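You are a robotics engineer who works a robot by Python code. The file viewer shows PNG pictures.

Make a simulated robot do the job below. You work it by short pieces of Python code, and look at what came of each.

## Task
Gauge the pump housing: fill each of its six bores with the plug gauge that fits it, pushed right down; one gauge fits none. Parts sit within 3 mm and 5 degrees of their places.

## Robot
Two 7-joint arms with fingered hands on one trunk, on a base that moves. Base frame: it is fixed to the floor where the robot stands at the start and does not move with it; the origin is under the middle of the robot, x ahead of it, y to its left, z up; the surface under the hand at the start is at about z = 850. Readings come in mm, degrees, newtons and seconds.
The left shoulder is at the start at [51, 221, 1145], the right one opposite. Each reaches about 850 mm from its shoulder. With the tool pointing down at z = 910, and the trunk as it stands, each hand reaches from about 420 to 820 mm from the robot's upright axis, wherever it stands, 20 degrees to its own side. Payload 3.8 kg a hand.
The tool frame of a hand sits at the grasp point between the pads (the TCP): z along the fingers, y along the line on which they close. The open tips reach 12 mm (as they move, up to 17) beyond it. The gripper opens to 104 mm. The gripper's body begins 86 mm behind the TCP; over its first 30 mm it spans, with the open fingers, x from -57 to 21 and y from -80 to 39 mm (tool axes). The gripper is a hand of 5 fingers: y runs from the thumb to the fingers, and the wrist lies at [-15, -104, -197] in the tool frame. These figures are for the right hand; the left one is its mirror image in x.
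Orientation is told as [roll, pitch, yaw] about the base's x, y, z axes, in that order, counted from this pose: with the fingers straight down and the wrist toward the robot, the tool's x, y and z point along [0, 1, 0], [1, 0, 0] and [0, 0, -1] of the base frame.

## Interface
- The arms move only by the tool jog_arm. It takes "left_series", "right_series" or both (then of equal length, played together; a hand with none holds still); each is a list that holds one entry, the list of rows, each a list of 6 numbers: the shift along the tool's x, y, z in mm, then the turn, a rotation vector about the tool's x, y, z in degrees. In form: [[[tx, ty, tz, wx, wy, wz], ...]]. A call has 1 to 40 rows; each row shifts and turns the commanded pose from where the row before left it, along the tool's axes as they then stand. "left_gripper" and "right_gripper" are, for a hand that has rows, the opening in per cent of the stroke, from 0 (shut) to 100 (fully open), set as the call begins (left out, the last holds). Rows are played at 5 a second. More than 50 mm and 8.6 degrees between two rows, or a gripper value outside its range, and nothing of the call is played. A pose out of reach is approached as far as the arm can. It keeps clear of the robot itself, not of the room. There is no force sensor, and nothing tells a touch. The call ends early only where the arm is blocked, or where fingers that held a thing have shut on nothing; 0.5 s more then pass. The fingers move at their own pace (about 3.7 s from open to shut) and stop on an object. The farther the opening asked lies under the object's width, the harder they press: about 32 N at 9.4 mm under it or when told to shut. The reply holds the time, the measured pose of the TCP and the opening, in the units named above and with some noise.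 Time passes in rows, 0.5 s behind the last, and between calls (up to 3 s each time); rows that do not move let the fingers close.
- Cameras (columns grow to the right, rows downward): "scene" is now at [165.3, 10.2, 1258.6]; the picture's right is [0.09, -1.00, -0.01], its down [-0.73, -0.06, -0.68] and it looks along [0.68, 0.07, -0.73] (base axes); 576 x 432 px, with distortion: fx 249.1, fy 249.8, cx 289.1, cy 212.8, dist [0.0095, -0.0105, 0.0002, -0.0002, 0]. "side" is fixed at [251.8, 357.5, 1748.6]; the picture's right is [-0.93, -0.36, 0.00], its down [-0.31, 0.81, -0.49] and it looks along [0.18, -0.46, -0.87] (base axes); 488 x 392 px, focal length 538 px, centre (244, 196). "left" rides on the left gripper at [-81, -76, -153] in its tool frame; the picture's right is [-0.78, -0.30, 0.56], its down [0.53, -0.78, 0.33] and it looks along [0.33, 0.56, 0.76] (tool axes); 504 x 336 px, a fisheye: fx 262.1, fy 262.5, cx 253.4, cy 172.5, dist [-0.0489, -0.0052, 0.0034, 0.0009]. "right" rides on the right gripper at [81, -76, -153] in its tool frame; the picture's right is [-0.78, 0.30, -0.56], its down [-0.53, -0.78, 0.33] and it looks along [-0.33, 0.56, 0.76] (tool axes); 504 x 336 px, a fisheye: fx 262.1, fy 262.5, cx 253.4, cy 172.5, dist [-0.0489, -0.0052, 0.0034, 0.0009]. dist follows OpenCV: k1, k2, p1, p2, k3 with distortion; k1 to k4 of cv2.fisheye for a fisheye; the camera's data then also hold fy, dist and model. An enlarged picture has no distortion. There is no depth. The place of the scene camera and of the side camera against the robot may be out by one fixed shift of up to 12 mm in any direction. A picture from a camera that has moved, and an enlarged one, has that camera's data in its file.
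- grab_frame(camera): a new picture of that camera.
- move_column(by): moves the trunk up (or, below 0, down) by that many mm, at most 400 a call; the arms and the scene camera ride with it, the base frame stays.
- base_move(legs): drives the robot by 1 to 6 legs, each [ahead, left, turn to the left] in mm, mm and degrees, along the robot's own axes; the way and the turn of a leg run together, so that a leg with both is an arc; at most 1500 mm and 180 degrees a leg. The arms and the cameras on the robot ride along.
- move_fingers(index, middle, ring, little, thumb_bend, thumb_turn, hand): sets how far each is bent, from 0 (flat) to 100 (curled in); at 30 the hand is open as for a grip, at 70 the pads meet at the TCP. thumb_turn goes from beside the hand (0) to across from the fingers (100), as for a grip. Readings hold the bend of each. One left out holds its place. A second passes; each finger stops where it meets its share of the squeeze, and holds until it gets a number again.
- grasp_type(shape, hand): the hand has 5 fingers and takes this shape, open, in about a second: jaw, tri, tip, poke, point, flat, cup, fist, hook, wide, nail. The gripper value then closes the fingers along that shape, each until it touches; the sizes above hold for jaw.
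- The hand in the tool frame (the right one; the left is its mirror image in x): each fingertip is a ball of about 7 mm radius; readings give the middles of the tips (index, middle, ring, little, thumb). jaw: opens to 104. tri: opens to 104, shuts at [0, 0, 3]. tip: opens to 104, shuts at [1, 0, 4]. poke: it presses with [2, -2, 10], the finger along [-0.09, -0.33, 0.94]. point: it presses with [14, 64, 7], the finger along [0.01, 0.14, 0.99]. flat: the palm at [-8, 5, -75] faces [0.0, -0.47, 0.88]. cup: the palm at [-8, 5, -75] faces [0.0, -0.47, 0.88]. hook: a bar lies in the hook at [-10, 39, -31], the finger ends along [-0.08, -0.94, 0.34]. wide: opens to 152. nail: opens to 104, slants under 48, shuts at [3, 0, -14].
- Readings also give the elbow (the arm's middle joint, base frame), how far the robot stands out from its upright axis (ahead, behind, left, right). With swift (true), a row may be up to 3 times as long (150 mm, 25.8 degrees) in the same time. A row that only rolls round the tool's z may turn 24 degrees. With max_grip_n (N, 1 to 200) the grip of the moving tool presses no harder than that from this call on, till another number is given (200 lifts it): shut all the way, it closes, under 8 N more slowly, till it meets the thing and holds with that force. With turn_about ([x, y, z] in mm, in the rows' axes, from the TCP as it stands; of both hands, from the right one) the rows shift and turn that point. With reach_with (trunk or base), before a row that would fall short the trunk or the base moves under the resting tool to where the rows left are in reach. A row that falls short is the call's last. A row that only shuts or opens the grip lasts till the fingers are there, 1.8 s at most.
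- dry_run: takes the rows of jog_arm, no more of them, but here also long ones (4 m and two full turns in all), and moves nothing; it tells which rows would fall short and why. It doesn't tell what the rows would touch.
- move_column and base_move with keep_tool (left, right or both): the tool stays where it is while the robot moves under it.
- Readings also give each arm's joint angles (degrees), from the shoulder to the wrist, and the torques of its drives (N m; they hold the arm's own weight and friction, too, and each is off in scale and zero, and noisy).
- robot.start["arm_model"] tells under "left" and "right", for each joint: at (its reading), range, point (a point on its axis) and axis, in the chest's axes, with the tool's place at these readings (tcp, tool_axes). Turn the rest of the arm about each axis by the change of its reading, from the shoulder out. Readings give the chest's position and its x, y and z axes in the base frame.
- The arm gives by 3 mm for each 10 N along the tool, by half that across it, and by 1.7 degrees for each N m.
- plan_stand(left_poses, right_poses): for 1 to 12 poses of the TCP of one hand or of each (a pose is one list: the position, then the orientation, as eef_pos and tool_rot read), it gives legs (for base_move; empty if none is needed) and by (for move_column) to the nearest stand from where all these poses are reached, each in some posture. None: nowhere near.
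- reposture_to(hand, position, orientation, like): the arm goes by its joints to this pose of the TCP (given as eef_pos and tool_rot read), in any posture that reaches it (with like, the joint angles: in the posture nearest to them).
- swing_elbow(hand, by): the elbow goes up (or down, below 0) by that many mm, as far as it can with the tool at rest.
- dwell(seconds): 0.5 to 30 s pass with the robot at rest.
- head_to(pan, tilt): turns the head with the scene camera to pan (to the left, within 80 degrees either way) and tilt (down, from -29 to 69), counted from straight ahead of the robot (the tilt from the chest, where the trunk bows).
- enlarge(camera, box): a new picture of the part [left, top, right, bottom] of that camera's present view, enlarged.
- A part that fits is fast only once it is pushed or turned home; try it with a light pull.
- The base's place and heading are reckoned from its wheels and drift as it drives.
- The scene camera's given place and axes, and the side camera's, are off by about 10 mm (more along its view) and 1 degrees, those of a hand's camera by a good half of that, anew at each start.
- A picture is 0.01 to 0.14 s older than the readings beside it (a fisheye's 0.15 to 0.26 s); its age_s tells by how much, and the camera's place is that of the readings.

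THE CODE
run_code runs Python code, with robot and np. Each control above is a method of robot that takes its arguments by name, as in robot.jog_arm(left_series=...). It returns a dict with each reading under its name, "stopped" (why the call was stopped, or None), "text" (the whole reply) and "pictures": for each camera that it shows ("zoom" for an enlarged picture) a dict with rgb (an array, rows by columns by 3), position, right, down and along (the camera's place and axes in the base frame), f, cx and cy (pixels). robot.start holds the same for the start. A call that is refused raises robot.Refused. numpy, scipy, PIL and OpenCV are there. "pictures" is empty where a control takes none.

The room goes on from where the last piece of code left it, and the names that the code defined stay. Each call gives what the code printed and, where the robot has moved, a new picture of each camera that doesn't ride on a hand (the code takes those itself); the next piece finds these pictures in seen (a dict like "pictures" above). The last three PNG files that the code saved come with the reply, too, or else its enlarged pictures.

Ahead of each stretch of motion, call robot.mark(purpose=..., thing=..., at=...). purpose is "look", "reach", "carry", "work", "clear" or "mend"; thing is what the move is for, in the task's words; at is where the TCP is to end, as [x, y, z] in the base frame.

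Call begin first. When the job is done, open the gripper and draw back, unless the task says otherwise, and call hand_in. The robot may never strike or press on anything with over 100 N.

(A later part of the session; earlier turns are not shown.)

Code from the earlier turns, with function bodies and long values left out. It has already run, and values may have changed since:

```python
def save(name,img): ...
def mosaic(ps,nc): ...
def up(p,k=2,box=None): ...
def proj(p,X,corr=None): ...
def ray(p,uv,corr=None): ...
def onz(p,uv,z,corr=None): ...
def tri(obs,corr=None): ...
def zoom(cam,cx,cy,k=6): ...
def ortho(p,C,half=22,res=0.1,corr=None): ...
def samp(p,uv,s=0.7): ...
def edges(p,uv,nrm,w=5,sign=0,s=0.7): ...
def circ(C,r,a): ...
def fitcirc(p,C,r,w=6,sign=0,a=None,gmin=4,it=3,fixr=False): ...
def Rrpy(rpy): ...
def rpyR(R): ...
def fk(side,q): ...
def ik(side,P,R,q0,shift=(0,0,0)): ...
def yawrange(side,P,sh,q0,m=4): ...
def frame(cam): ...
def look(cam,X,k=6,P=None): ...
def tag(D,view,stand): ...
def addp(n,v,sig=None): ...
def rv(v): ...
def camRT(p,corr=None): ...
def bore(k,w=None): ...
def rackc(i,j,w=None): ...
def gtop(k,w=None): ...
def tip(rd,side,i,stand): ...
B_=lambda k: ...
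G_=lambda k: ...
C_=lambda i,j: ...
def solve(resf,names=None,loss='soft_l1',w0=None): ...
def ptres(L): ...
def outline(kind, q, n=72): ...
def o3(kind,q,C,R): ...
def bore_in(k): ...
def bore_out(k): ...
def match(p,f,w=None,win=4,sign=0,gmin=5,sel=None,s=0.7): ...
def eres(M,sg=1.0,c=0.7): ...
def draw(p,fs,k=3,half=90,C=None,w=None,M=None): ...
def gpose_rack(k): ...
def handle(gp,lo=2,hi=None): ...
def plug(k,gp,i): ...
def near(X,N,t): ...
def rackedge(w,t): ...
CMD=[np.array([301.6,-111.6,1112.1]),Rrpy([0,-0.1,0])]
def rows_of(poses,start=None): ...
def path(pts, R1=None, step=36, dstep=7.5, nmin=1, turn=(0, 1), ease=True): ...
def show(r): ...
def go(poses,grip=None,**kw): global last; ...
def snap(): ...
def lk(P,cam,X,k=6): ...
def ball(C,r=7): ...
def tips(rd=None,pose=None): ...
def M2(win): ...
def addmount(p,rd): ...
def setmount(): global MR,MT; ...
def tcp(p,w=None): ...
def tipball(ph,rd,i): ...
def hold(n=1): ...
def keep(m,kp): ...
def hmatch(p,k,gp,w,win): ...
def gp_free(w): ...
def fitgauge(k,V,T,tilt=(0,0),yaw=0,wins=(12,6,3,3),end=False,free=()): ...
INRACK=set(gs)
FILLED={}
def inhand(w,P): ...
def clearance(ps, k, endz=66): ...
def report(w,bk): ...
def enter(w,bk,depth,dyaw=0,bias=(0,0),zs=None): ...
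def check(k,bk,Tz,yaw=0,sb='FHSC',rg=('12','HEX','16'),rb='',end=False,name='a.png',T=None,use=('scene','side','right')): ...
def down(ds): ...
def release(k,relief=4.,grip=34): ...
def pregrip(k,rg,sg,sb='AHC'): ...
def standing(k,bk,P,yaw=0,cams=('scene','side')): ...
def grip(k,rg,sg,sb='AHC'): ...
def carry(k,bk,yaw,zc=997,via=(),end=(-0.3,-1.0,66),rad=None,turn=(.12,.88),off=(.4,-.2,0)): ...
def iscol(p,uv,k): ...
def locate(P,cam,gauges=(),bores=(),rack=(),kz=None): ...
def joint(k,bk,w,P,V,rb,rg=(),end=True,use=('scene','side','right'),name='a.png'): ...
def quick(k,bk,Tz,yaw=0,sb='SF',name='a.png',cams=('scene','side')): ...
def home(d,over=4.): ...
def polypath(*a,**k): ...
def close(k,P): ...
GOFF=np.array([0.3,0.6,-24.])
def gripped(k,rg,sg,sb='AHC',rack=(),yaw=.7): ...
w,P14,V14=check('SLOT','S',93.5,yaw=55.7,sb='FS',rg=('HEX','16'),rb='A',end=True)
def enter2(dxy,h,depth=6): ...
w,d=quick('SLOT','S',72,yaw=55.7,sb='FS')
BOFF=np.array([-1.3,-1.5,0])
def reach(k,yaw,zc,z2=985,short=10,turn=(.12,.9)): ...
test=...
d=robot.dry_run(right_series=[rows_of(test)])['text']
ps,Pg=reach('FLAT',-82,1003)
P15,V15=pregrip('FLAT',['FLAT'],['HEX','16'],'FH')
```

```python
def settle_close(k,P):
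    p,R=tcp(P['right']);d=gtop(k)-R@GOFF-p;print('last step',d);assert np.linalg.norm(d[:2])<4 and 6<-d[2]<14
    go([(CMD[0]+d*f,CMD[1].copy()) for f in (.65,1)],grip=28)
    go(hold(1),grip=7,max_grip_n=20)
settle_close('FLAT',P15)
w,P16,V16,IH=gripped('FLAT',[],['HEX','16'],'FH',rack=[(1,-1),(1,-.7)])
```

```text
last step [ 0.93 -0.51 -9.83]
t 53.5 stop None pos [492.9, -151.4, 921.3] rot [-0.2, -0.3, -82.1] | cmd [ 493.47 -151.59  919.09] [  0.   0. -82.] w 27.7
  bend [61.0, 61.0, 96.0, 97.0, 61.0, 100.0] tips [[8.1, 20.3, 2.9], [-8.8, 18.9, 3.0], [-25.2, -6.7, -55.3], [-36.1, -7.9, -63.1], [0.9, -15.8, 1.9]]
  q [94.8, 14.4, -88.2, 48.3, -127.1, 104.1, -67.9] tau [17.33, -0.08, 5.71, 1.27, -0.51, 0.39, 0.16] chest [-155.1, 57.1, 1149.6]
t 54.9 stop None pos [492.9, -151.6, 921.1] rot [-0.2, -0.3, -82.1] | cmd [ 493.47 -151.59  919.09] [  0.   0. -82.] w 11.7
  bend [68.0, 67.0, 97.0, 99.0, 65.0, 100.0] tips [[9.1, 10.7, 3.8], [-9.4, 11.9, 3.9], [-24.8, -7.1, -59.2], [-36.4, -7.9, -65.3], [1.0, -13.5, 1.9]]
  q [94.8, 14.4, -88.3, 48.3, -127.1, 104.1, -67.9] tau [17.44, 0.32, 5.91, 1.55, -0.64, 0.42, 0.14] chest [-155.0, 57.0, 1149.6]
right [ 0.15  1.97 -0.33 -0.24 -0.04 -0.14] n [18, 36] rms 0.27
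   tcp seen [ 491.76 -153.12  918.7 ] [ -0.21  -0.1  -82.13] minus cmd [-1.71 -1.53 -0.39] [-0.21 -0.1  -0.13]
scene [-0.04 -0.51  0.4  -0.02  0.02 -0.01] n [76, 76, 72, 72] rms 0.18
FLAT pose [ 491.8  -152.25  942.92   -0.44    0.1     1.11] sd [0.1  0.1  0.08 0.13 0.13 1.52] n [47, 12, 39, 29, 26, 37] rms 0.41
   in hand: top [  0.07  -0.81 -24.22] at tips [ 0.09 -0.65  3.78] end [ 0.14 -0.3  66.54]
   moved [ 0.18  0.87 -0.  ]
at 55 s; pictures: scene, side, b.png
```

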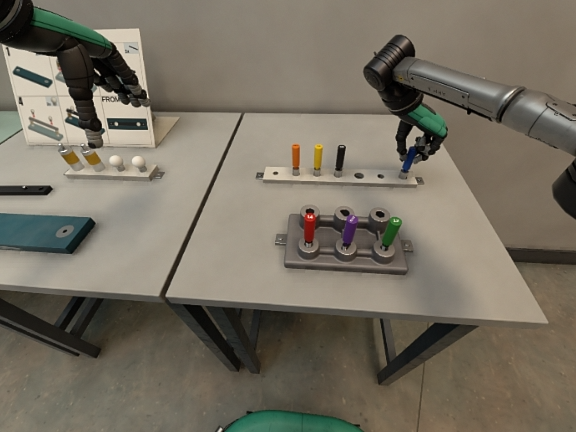

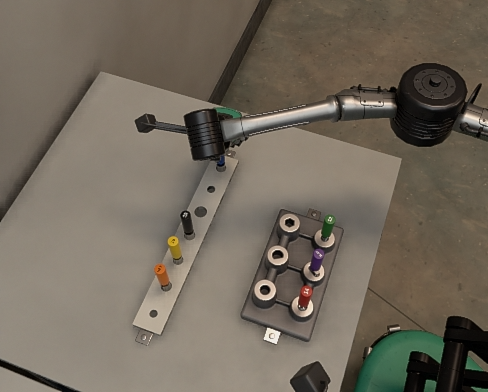

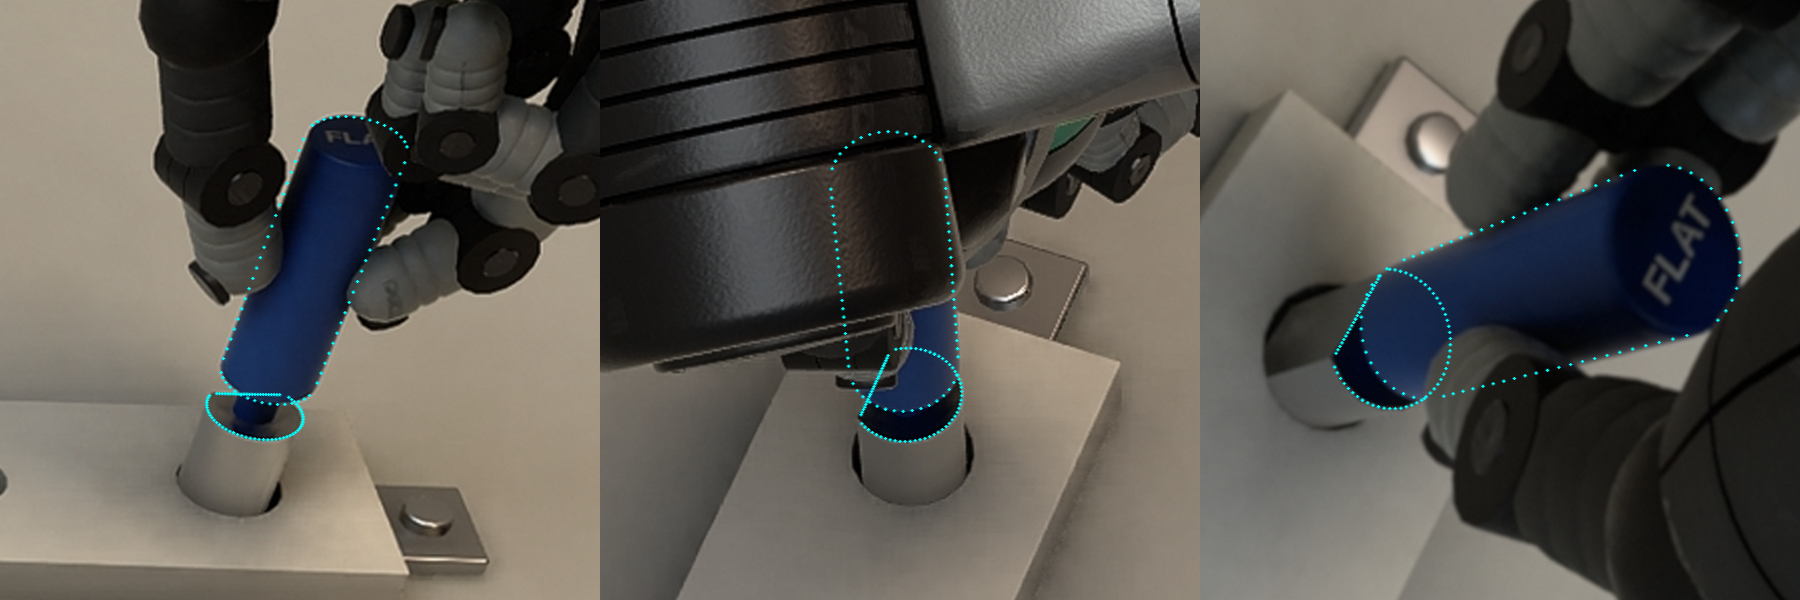

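```python
BOFF=np.array([.5,-.3,0])
ps,Ph=carry('FLAT','F',-82+120.7-1.0,zc=1008,end=(-.4,-.8,66.7),turn=(.08,.92),off=(.8,-.1,.5))
robot.mark(purpose='carry',thing='plug gauge FLAT',at=[float(x) for x in Ph-[0,0,27]])
go(ps);INRACK.discard('FLAT')
w,P17,V17=check('FLAT','F',98.8,yaw=120.7,sb='A',rg=('HEX','16'),rb='A',end=True)
w2=fitgauge('FLAT',[V17['scene'],V17['side']],w['gp'][:3],yaw=120.7,end=True);report(w2,'F')
w=joint('FLAT','F',w,P17,V17,'A',('HEX',))
```

```text
23 {'A': 36.8, 'F': 8.2, 'H': 38.6}
t 59.7 stop None pos [322.9, 1.5, 980.9] rot [0.3, 0.1, 37.8] | cmd [322.94   1.25 979.88] [ 0.   0.  37.7] w 11.2
  bend [68.0, 66.0, 100.0, 100.0, 64.0, 100.0] tips [[9.9, 9.9, 4.3], [-9.2, 12.2, 3.9], [-25.1, -5.3, -66.1], [-37.5, -5.9, -69.5], [0.1, -12.9, 1.6]]
  q [95.3, 48.9, -80.9, 116.8, -107.7, 65.1, -146.8] tau [12.31, 0.81, 9.46, 1.49, -0.4, -0.63, 0.1] chest [-155.1, 57.1, 1149.6]
right [ 1.01 -0.74  2.    0.08 -0.06 -0.12] n [76, 34, 72] rms 0.35
   tcp seen [323.99   1.95 981.07] [ 0.28 -0.14 37.79] minus cmd [1.05 0.7  1.19] [ 0.28 -0.14  0.09]
scene [ 0.07 -0.16 -0.06  0.05  0.02 -0.  ] n [56] rms 0.16
FLAT pose [ 324.34    1.64 1004.91   -0.34    1.46  118.71] sd [0.07 0.06 0.08 0.06 0.08 0.75] n [50, 42, 48, 37, 29, 29, 37, 31, 37] rms 0.35
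   end minus bore [-1.34  0.76  8.5 ] tilt [-0.34  1.46] yaw 118.7
   in hand: top [ -0.34   0.14 -23.84] at tips [-0.17 -0.6   4.15] end [ 0.21 -2.25 66.88]
FLAT pose [ 324.23    1.82 1004.93   -0.44    1.46  118.39] sd [0.08 0.09 0.09 0.08 0.1  0.82] n [49, 43, 37, 29, 37, 32] rms 0.30
   end minus bore [-1.43  0.78  8.52] tilt [-0.44  1.46] yaw 118.4
joint [ 324.28    1.73 1004.91   -0.39    1.44  118.56] [0.08 0.08 0.08 0.07 0.08 0.71] [ 0.08 -0.77  1.53  0.1   0.17 -0.13] rms 0.29 [72, 75, 37, 49, 37, 37, 42, 29, 31, 49, 29, 37]
   end minus bore [-1.36  0.76  8.5 ] tilt [-0.39  1.44] yaw 118.6
   in hand: top [ -0.65   0.43 -23.54] at tips [-0.42 -0.39  4.45] end [ 0.09 -2.2  67.18]
   tcp minus cmd [0.66 0.84 1.49]
at 60 s; pictures: scene, side, a.png
```

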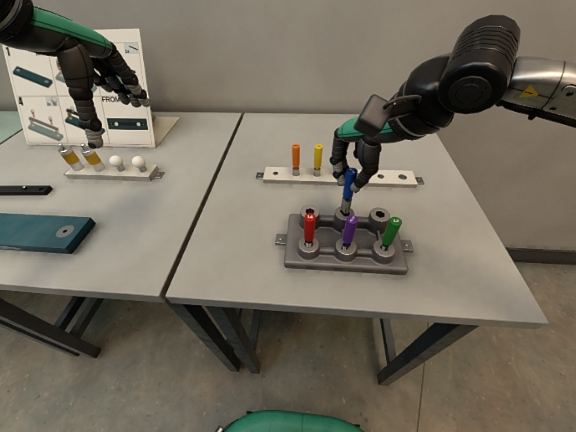

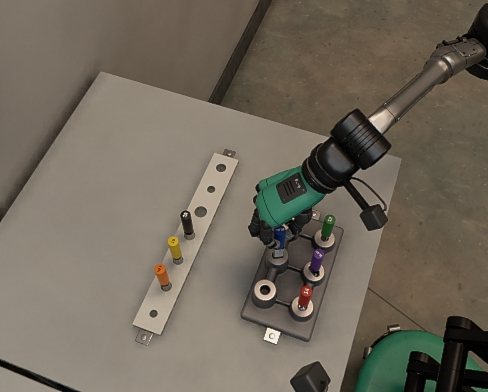

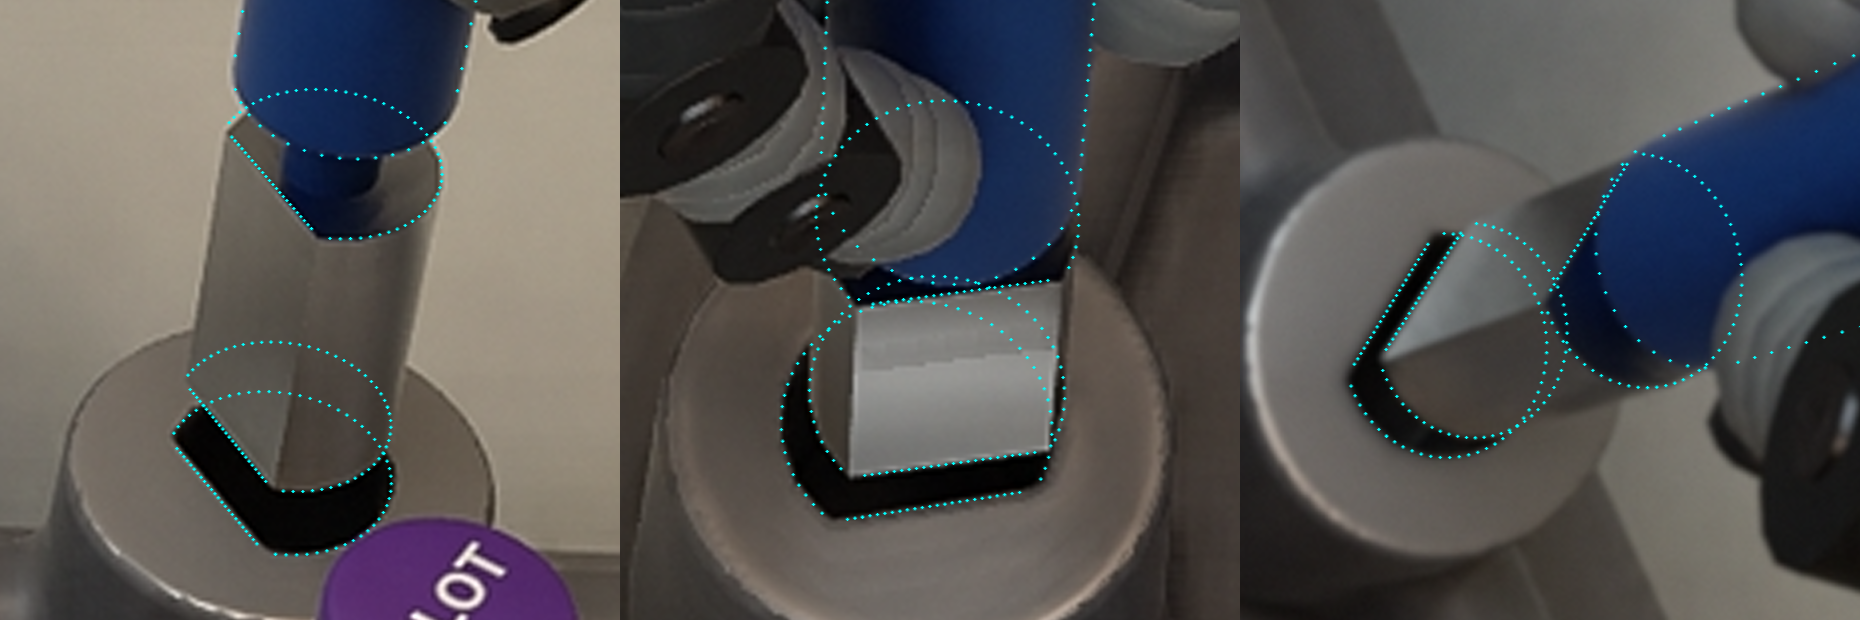

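```python
robot.mark(purpose='work',thing='plug gauge FLAT into its bore',at=[float(x) for x in CMD[0]-[0,1,28]])
go(enter(w,'F',0,dyaw=2.0)[:3])
w,P18,V18=check('FLAT','F',93.5,yaw=120.7,sb='A',rg=('HEX','16'),rb='A',end=True)
w=joint('FLAT','F',w,P18,V18,'A',('HEX',))
```

```text
t 60.8 stop None pos [320.7, -0.6, 975.0] rot [-0.6, -1.4, 39.7] | cmd [322.66   0.01 973.88] [-0.57 -1.38 39.71] w 11.2
  bend [68.0, 66.0, 100.0, 100.0, 64.0, 100.0] tips [[9.9, 9.9, 4.3], [-9.2, 12.2, 3.9], [-25.1, -5.3, -66.1], [-37.5, -5.9, -69.5], [0.1, -12.9, 1.6]]
  q [94.3, 50.3, -81.2, 118.1, -109.3, 62.8, -148.4] tau [11.62, 0.93, 8.96, 1.56, -0.34, -0.69, 0.14] chest [-155.0, 57.1, 1149.6]
right [ 0.34 -0.18  1.32 -0.07 -0.08  0.01] n [76, 25, 72] rms 0.52
   tcp seen [322.52   0.18 973.68] [-0.57 -1.43 39.57] minus cmd [-0.15  0.17 -0.2 ] [-0.   -0.05 -0.14]
scene [ 0.04 -0.15 -0.05  0.04  0.01 -0.  ] n [56] rms 0.16
FLAT pose [323.46  -0.   998.65  -0.28   0.09 119.72] sd [0.08 0.08 0.09 0.08 0.1  0.85] n [52, 39, 21, 35, 28, 16, 34, 31, 26] rms 0.47
   end minus bore [-0.04 -0.79  2.21] tilt [-0.28  0.09] yaw 119.7
   in hand: top [ -0.99   1.23 -24.94] at tips [-0.79  0.41  3.05] end [-0.33 -1.42 65.78]
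joint [323.4    0.1  998.67  -0.37   0.08 119.95] [0.08 0.08 0.09 0.07 0.09 0.69] [ 0.95 -0.86  0.36  0.02  0.07  0.03] rms 0.32 [72, 48, 38, 53, 36, 34, 39, 28, 31, 44, 30, 33]
   end minus bore [-0.09 -0.82  2.23] tilt [-0.37  0.08] yaw 119.9
   in hand: top [ -0.89   0.74 -23.34] at tips [-0.68 -0.18  4.65] end [-0.23 -2.24 67.37]
   tcp minus cmd [0.27 0.51 1.43]
at 61 s; pictures: scene, side, a.png
```

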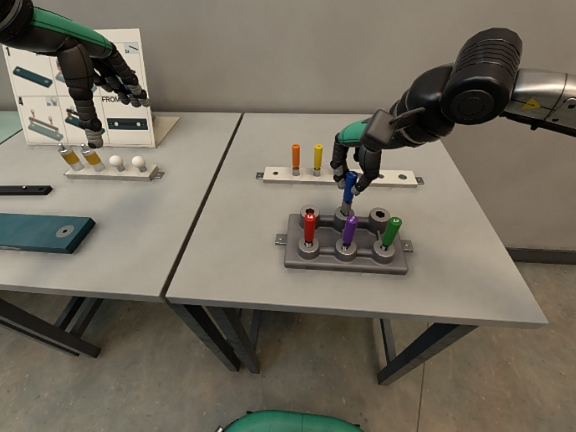

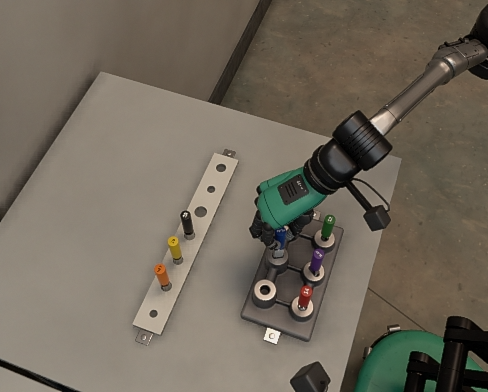

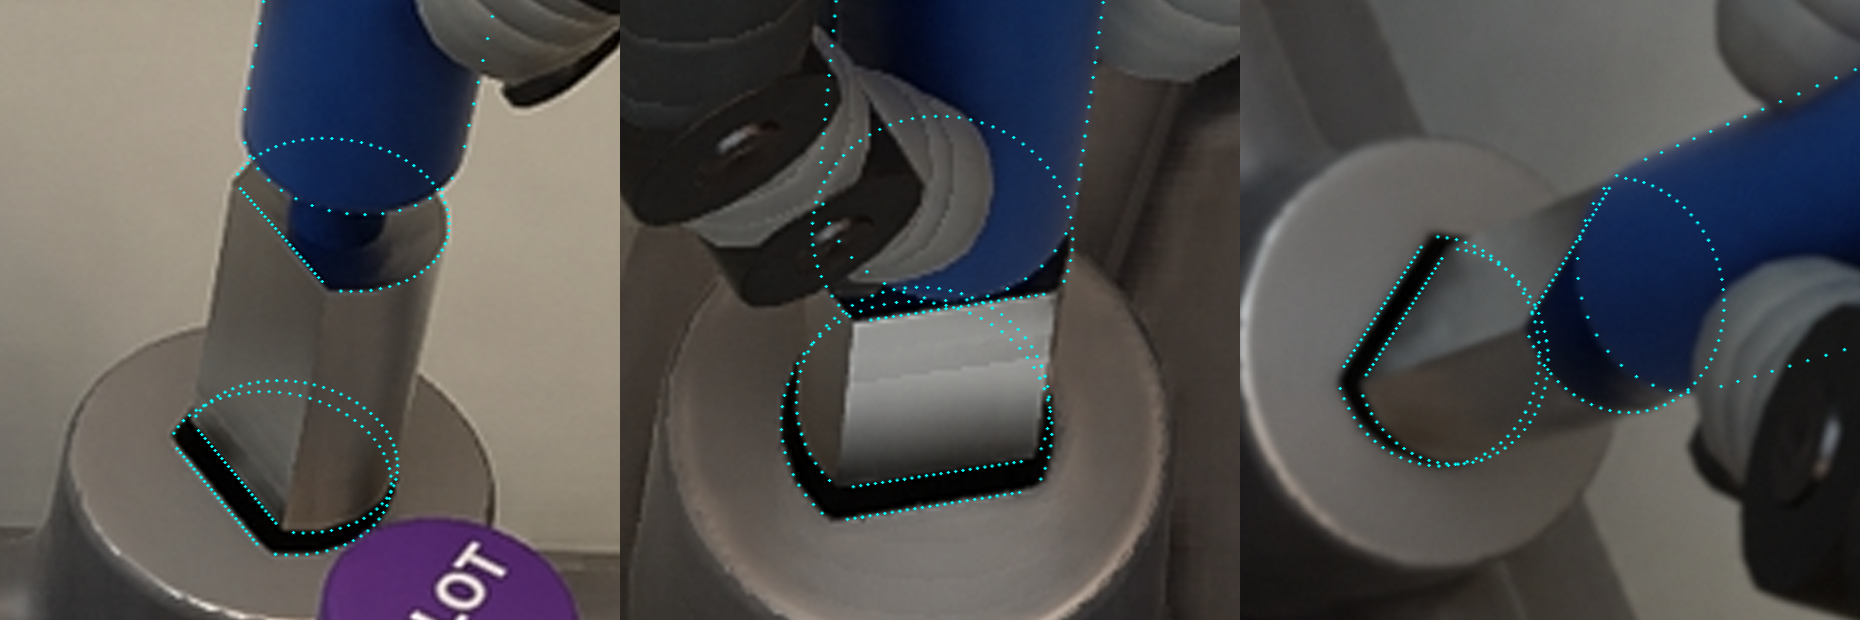

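```python
def enter2(dxy,h,depth=6):
    d=np.r_[dxy,0];zs=[.3,h*.45,h+.2,h+2.5,h+depth]
    return [(CMD[0]+d-[0,0,z],CMD[1].copy()) for z in zs]
go(enter2([.05,.8],2.2))
w,d=quick('FLAT','F',85,yaw=120.3,sb='A',name='b.png')
assert d>4.5
home(d)
w,d=quick('FLAT','F',72,yaw=120.3,sb='A')
```

```text
t 62.0 stop None pos [322.0, 0.2, 967.0] rot [-0.7, -1.3, 39.6] | cmd [322.71   0.81 965.68] [-0.57 -1.38 39.71] w 10.9
  bend [68.0, 67.0, 100.0, 100.0, 65.0, 100.0] tips [[9.9, 9.9, 4.3], [-9.9, 11.0, 3.7], [-25.1, -5.3, -66.1], [-37.5, -5.9, -69.5], [0.1, -12.9, 1.6]]
  q [93.5, 50.2, -81.8, 118.0, -110.3, 62.2, -148.2] tau [11.74, -0.2, 8.93, 1.28, -0.47, -0.73, 0.16] chest [-155.1, 57.1, 1149.6]
scene [ 0.04 -0.16 -0.05  0.05  0.01 -0.  ] n [56] rms 0.16
   end minus bore [-0.02  0.03 -5.74] tilt [0.27 0.52] yaw 118.7
   inliers 132 top over boss 85.01
t 63.5 stop None pos [322.0, 0.8, 955.1] rot [-0.6, -1.7, 39.6] | cmd [322.71   0.81 948.72] [-0.57 -1.38 39.71] w 11.3
  bend [68.0, 67.0, 100.0, 100.0, 64.0, 100.0] tips [[9.9, 9.9, 4.3], [-8.7, 11.5, 2.4], [-25.1, -5.3, -66.1], [-37.5, -5.9, -69.5], [0.1, -12.9, 1.6]]
  q [92.0, 50.3, -82.6, 118.2, -112.5, 60.7, -147.6] tau [9.65, 0.27, 7.08, 1.59, -0.2, -0.19, 0.09] chest [-154.5, 56.8, 1150.0]
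scene [ 0.04 -0.16 -0.05  0.05  0.01 -0.  ] n [56] rms 0.17
   end minus bore [  0.09   0.2  -18.42] tilt [-0.38 -0.07] yaw 120.4
   inliers 135 top over boss 72.34
at 63 s; pictures: scene, side, b.png, a.png
```

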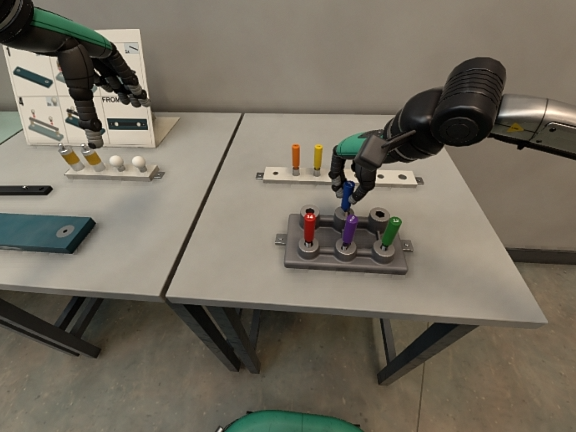

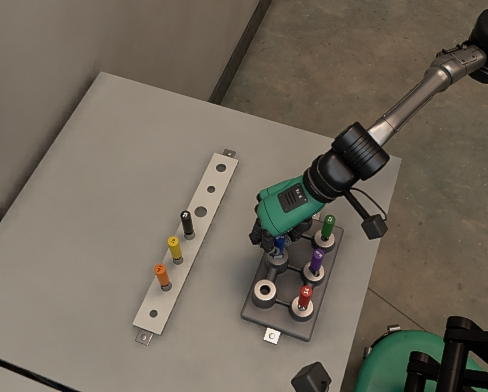

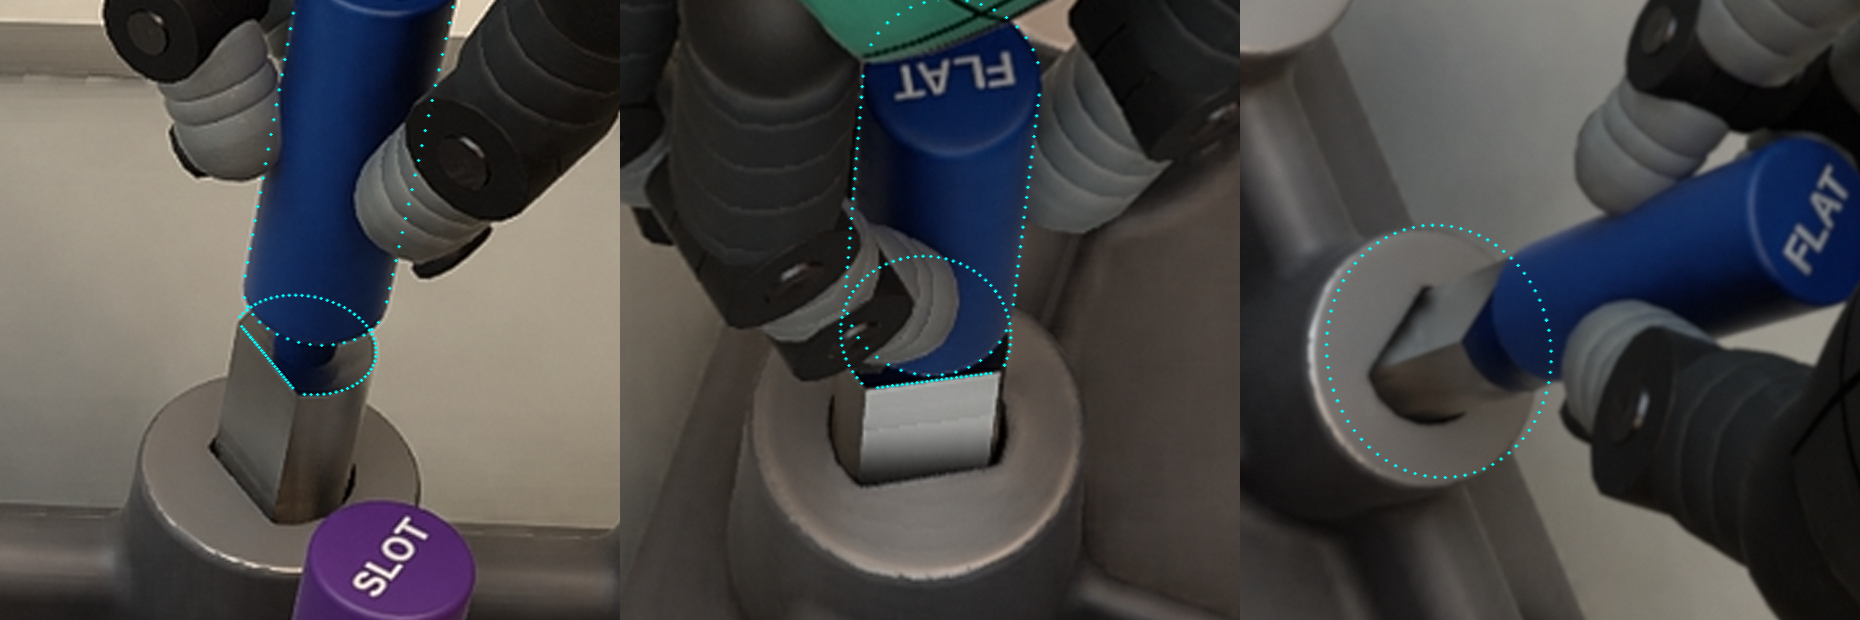

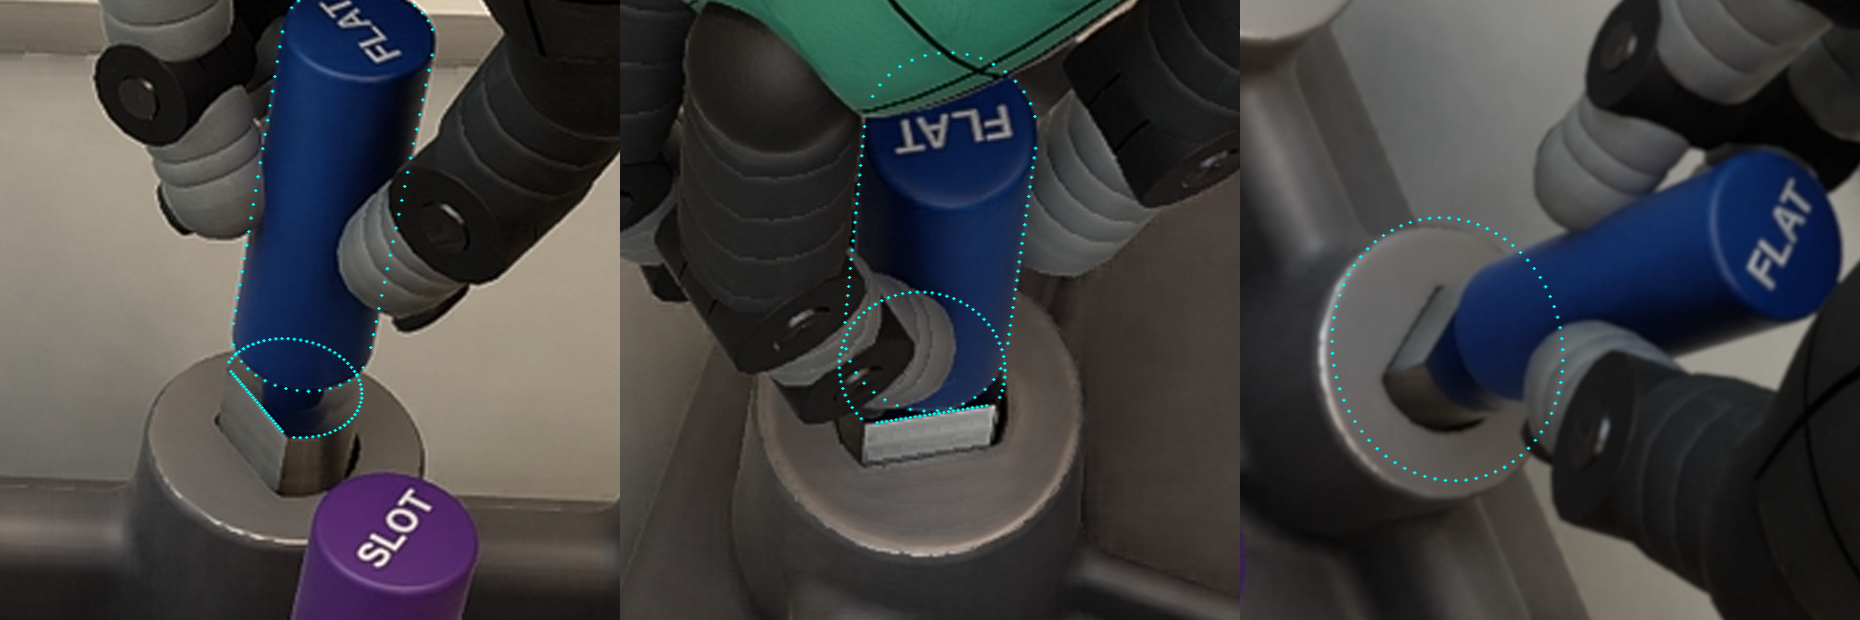

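```python
FILLED['F']='FLAT';BOFF=np.array([.3,-.7,0])
release('FLAT',4)
ps,Pg=reach('16',22,1018,z2=990)
robot.mark(purpose='reach',thing='plug gauge 16',at=[float(x) for x in Pg])
go(ps)
P19,V19=pregrip('16',['16','HEX'],['HEX'],'AH')
standing('FLAT','F',P19,120.5)
settle_close('16',P19)
w,P20,V20,IH=gripped('16',['HEX'],['HEX'],'AH',rack=[(-1,1),(0,.4)])
```

```text
t 64.6 stop None pos [322.4, 1.5, 955.7] rot [-0.6, -1.4, 39.5] | cmd [322.71   0.81 952.72] [-0.57 -1.38 39.71] w 32.4
  bend [57.0, 57.0, 99.0, 100.0, 58.0, 100.0] tips [[10.0, 23.3, 3.7], [-8.9, 24.0, 4.2], [-25.2, -7.2, -61.1], [-35.7, -8.5, -66.1], [-0.5, -25.7, 2.7]]
  q [92.1, 50.2, -82.5, 118.2, -112.2, 61.0, -147.7] tau [12.36, 0.33, 9.04, 1.26, -0.31, -0.54, 0.09] chest [-155.1, 57.5, 1149.9]
13 [[323.0, 1.0, 958.0, 40.0], [323.0, 1.0, 973.0, 40.0], [323.0, 1.0, 997.0, 39.0], [346.0, 8.0, 1012.0, 36.0], [376.0, 18.0, 1009.0, 34.0], [406.0, 28.0, 1004.0, 31.0], [437.0, 38.0, 999.0, 28.0], [466.0, 47.0, 990.0, 26.0], [488.0, 54.0, 970.0, 23.0], [488.0, 54.0, 947.0, 22.0], [488.0, 54.0, 933.0, 22.0], [488.0, 54.0, 929.0, 22.0], [488.0, 54.0, 929.0, 22.0]]
t 67.4 stop None pos [488.0, 54.7, 930.2] rot [0.0, 0.3, 22.1] | cmd [488.28  54.38 928.92] [ 0.  0. 22.] w 35.9
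  bend [57.0, 57.0, 95.0, 96.0, 55.0, 100.0] tips [[9.1, 24.4, 4.2], [-9.8, 25.0, 4.0], [-25.1, -7.5, -55.4], [-36.5, -7.9, -62.2], [-0.3, -26.4, 3.0]]
  q [93.1, 20.0, -84.8, 71.7, -115.5, 60.1, -145.6] tau [16.37, -0.13, 8.11, 2.38, -0.39, -0.54, 0.21] chest [-155.0, 57.5, 1149.9]
right [ 0.87 -0.38  0.98  0.06  0.12 -0.02] n [74, 75] rms 0.37
   tcp seen [488.49  53.74 931.03] [-0.1  -0.02 21.93] minus cmd [ 0.2  -0.64  2.1 ] [-0.1  -0.02 -0.07]
scene [ 0.09 -0.45  0.53 -0.    0.01 -0.01] n [76, 56, 72] rms 0.21
   handle top in tool frame [  0.19   0.67 -11.9 ]
FLAT pose [323.43   0.49 977.86   0.07  -0.   120.15] sd [0.07 0.07 0.09 0.1  0.12 1.12] n [76, 54, 31, 30] rms 0.29
   top over the boss 72.18
last step [  0.12  -0.1  -12.1 ]
t 68.3 stop None pos [487.0, 55.2, 919.0] rot [0.0, 0.2, 22.1] | cmd [488.4   54.28 916.82] [ 0.  0. 22.] w 28.5
  bend [61.0, 61.0, 96.0, 97.0, 60.0, 100.0] tips [[8.9, 19.6, 2.9], [-8.9, 19.0, 3.1], [-24.8, -7.0, -55.7], [-35.9, -7.9, -62.9], [-0.3, -16.8, 2.0]]
  q [92.1, 19.9, -85.3, 71.4, -116.3, 59.0, -145.3] tau [16.44, 0.5, 9.02, 2.39, -0.28, -0.5, 0.17] chest [-155.0, 57.5, 1149.9]
t 69.7 stop None pos [487.1, 55.1, 918.7] rot [0.0, 0.2, 22.1] | cmd [488.4   54.28 916.82] [ 0.  0. 22.] w 11.9
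  bend [67.0, 68.0, 98.0, 99.0, 64.0, 100.0] tips [[7.3, 10.6, 4.4], [-9.1, 10.1, 3.8], [-24.3, -6.8, -60.6], [-36.3, -7.8, -66.4], [-0.3, -14.9, 1.7]]
  q [92.1, 19.9, -85.3, 71.4, -116.3, 59.0, -145.3] tau [16.9, 0.08, 8.91, 2.11, -0.25, -0.57, 0.16] chest [-154.9, 57.5, 1149.9]
right [ 0.41 -0.08  1.41  0.    0.01 -0.06] n [74, 34, 31] rms 0.29
   tcp seen [489.2   53.87 917.52] [-0.1   0.   21.96] minus cmd [ 0.8  -0.41  0.7 ] [-0.1   0.   -0.04]
scene [ 0.06 -0.43  0.46 -0.    0.01 -0.01] n [76, 56, 72] rms 0.20
16 pose [487.49  54.97 943.35  -1.    -0.27   0.18] sd [0.1  0.07 0.11 0.1  0.12 4.54] n [51, 57, 56, 30, 30, 28] rms 0.44
   in hand: top [  1.62  -1.18 -25.83] at tips [ 1.17 -1.24  2.17] end [ 0.15 -1.37 64.91]
   moved [-1.54  0.79  0.42]
at 70 s; pictures: scene, side, a.png, b.png
```

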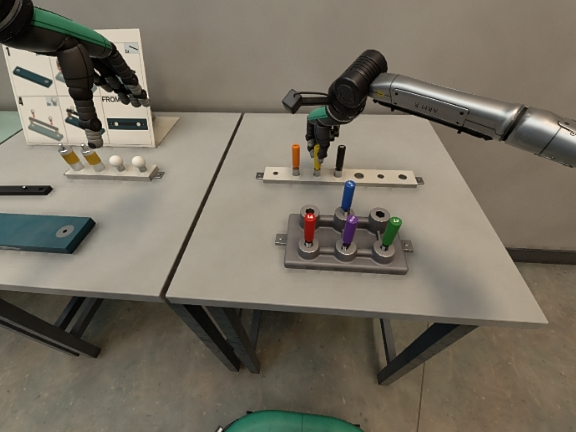

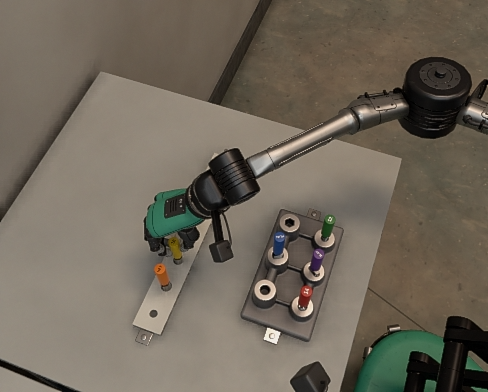

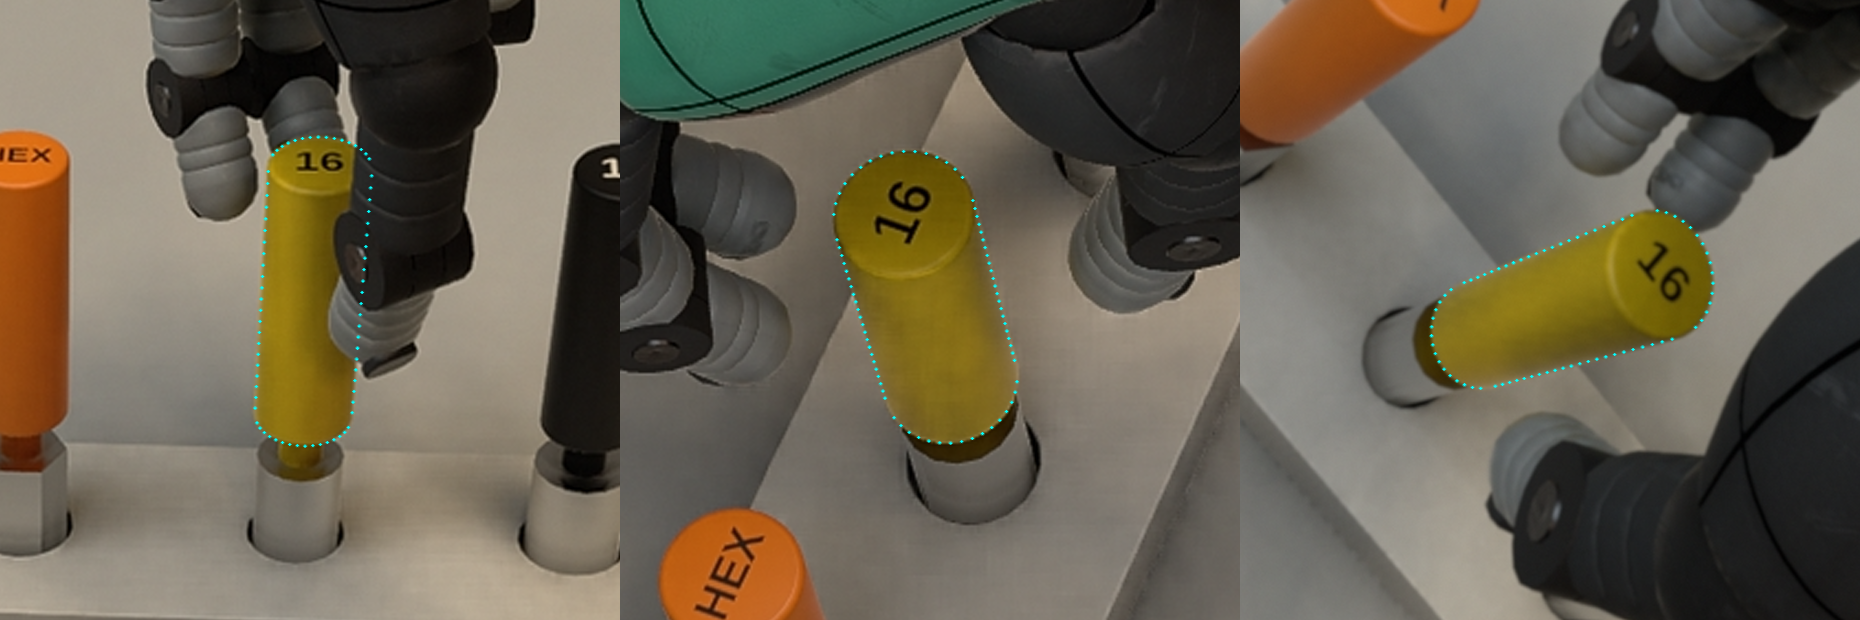

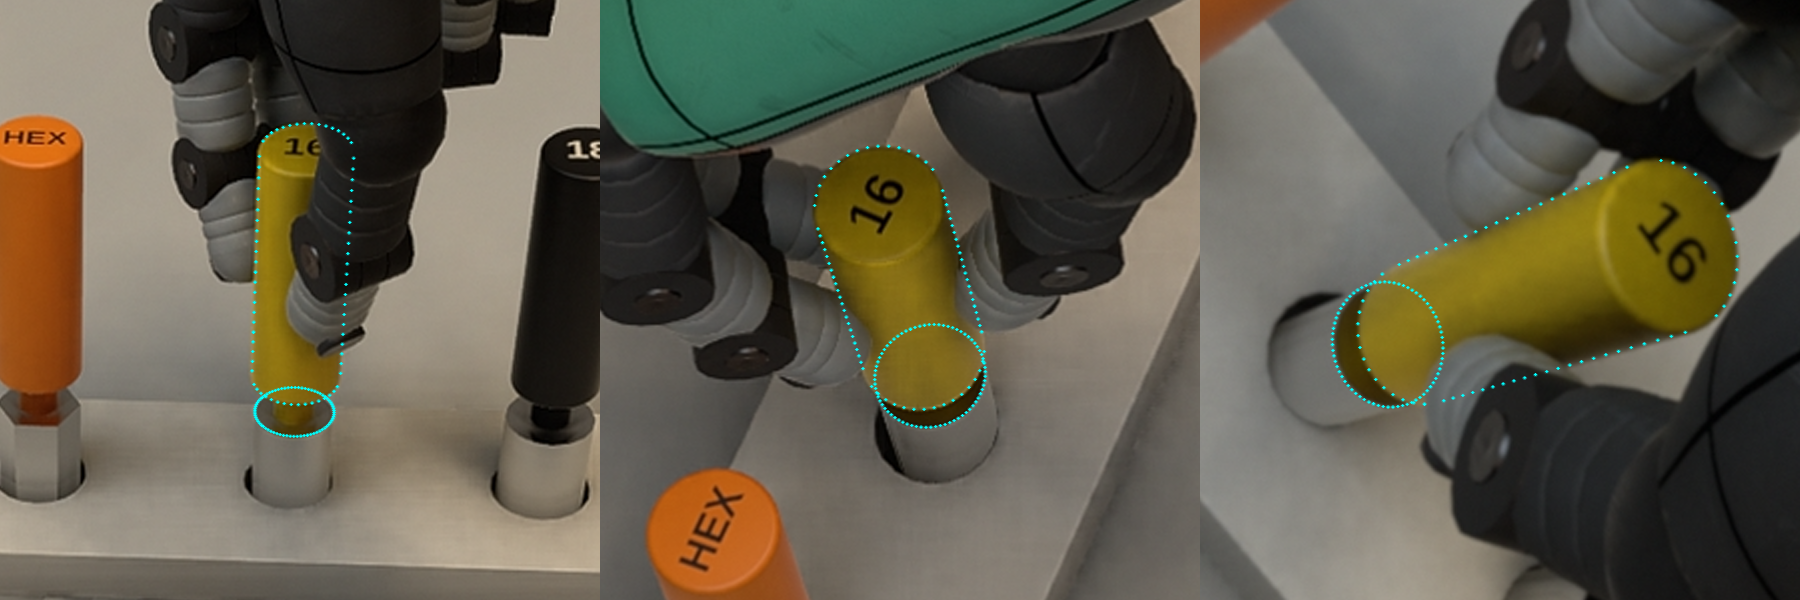

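```python
BOFF=np.array([.5,0,.8])
ps,Ph=carry('16','A',28,zc=1004,end=(-.1,-2.3,65.3),off=(.6,0,1.5),rad=[45,20])
robot.mark(purpose='carry',thing='plug gauge 16',at=[float(x) for x in Ph-[0,0,27]])
go(ps);INRACK.discard('16')
w,P21,V21=check('16','A',98.3,sb='H',rg=('HEX',),rb='A',end=True)
w2=fitgauge('16',[V21['scene'],V21['side']],w['gp'][:3],end=True);report(w2,'A')
w=joint('16','A',w,P21,V21,'',('HEX',))
```

```text
12 {'18': 32.0, 'HEX': 31.6, 'A': 5.8, 'F': 38.4}
t 72.3 stop None pos [322.2, 67.1, 980.2] rot [0.0, 0.1, 28.0] | cmd [323.96  67.3  977.48] [ 0.  0. 28.] w 10.8
  bend [68.0, 68.0, 100.0, 100.0, 64.0, 100.0] tips [[9.2, 10.4, 4.1], [-7.9, 9.6, 4.1], [-25.1, -4.6, -65.5], [-37.0, -6.4, -71.2], [0.7, -14.8, 2.5]]
  q [97.0, 35.1, -83.2, 113.1, -117.4, 72.4, -127.1] tau [12.7, -0.34, 9.23, 1.26, -0.5, -0.39, 0.15] chest [-155.0, 57.4, 1149.9]
right [ 1.65 -0.21 -0.28  0.04  0.24 -0.02] n [74, 46] rms 0.28
   tcp seen [324.58  66.84 980.01] [-0.15 -0.22 28.12] minus cmd [ 0.62 -0.46  2.52] [-0.15 -0.22  0.12]
scene [-0.04 -0.14 -0.01  0.04 -0.01 -0.02] n [72] rms 0.11
16 pose [ 322.95   67.94 1003.9    -0.41    0.52    0.12] sd [0.09 0.1  0.1  0.11 0.11 3.16] n [47, 49, 39, 26, 26, 11, 28, 29, 12] rms 0.54
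   end minus bore [-0.44  1.16  7.46] tilt [-0.41  0.52] yaw 0.1
   in hand: top [  1.68  -0.82 -23.9 ] at tips [ 1.69 -1.25  4.1 ] end [ 1.72 -2.21 66.85]
16 pose [ 322.86   68.31 1003.88   -0.73    0.45    1.25] sd [0.09 0.1  0.1  0.11 0.1  6.32] n [49, 48, 27, 25, 30, 29] rms 0.38
   end minus bore [-0.42  1.03  7.45] tilt [-0.73  0.45] yaw 1.3
joint [ 322.94   68.13 1003.94   -0.55    0.52   -7.86] [0.09 0.09 0.09 0.09 0.09 3.13] [ 0.63 -0.24  1.13 -0.02  0.26 -0.03] rms 0.42 [61, 28, 49, 25, 27, 48, 25, 29, 55, 28, 29]
   end minus bore [-0.46  1.12  7.5 ] tilt [-0.55  0.52] yaw -7.9
   in hand: top [  1.63  -1.11 -25.56] at tips [ 1.6  -1.56  2.43] end [ 1.54 -2.55 65.18]
   tcp minus cmd [ 0.85 -0.12  0.9 ]
at 72 s; pictures: scene, side, a.png
```

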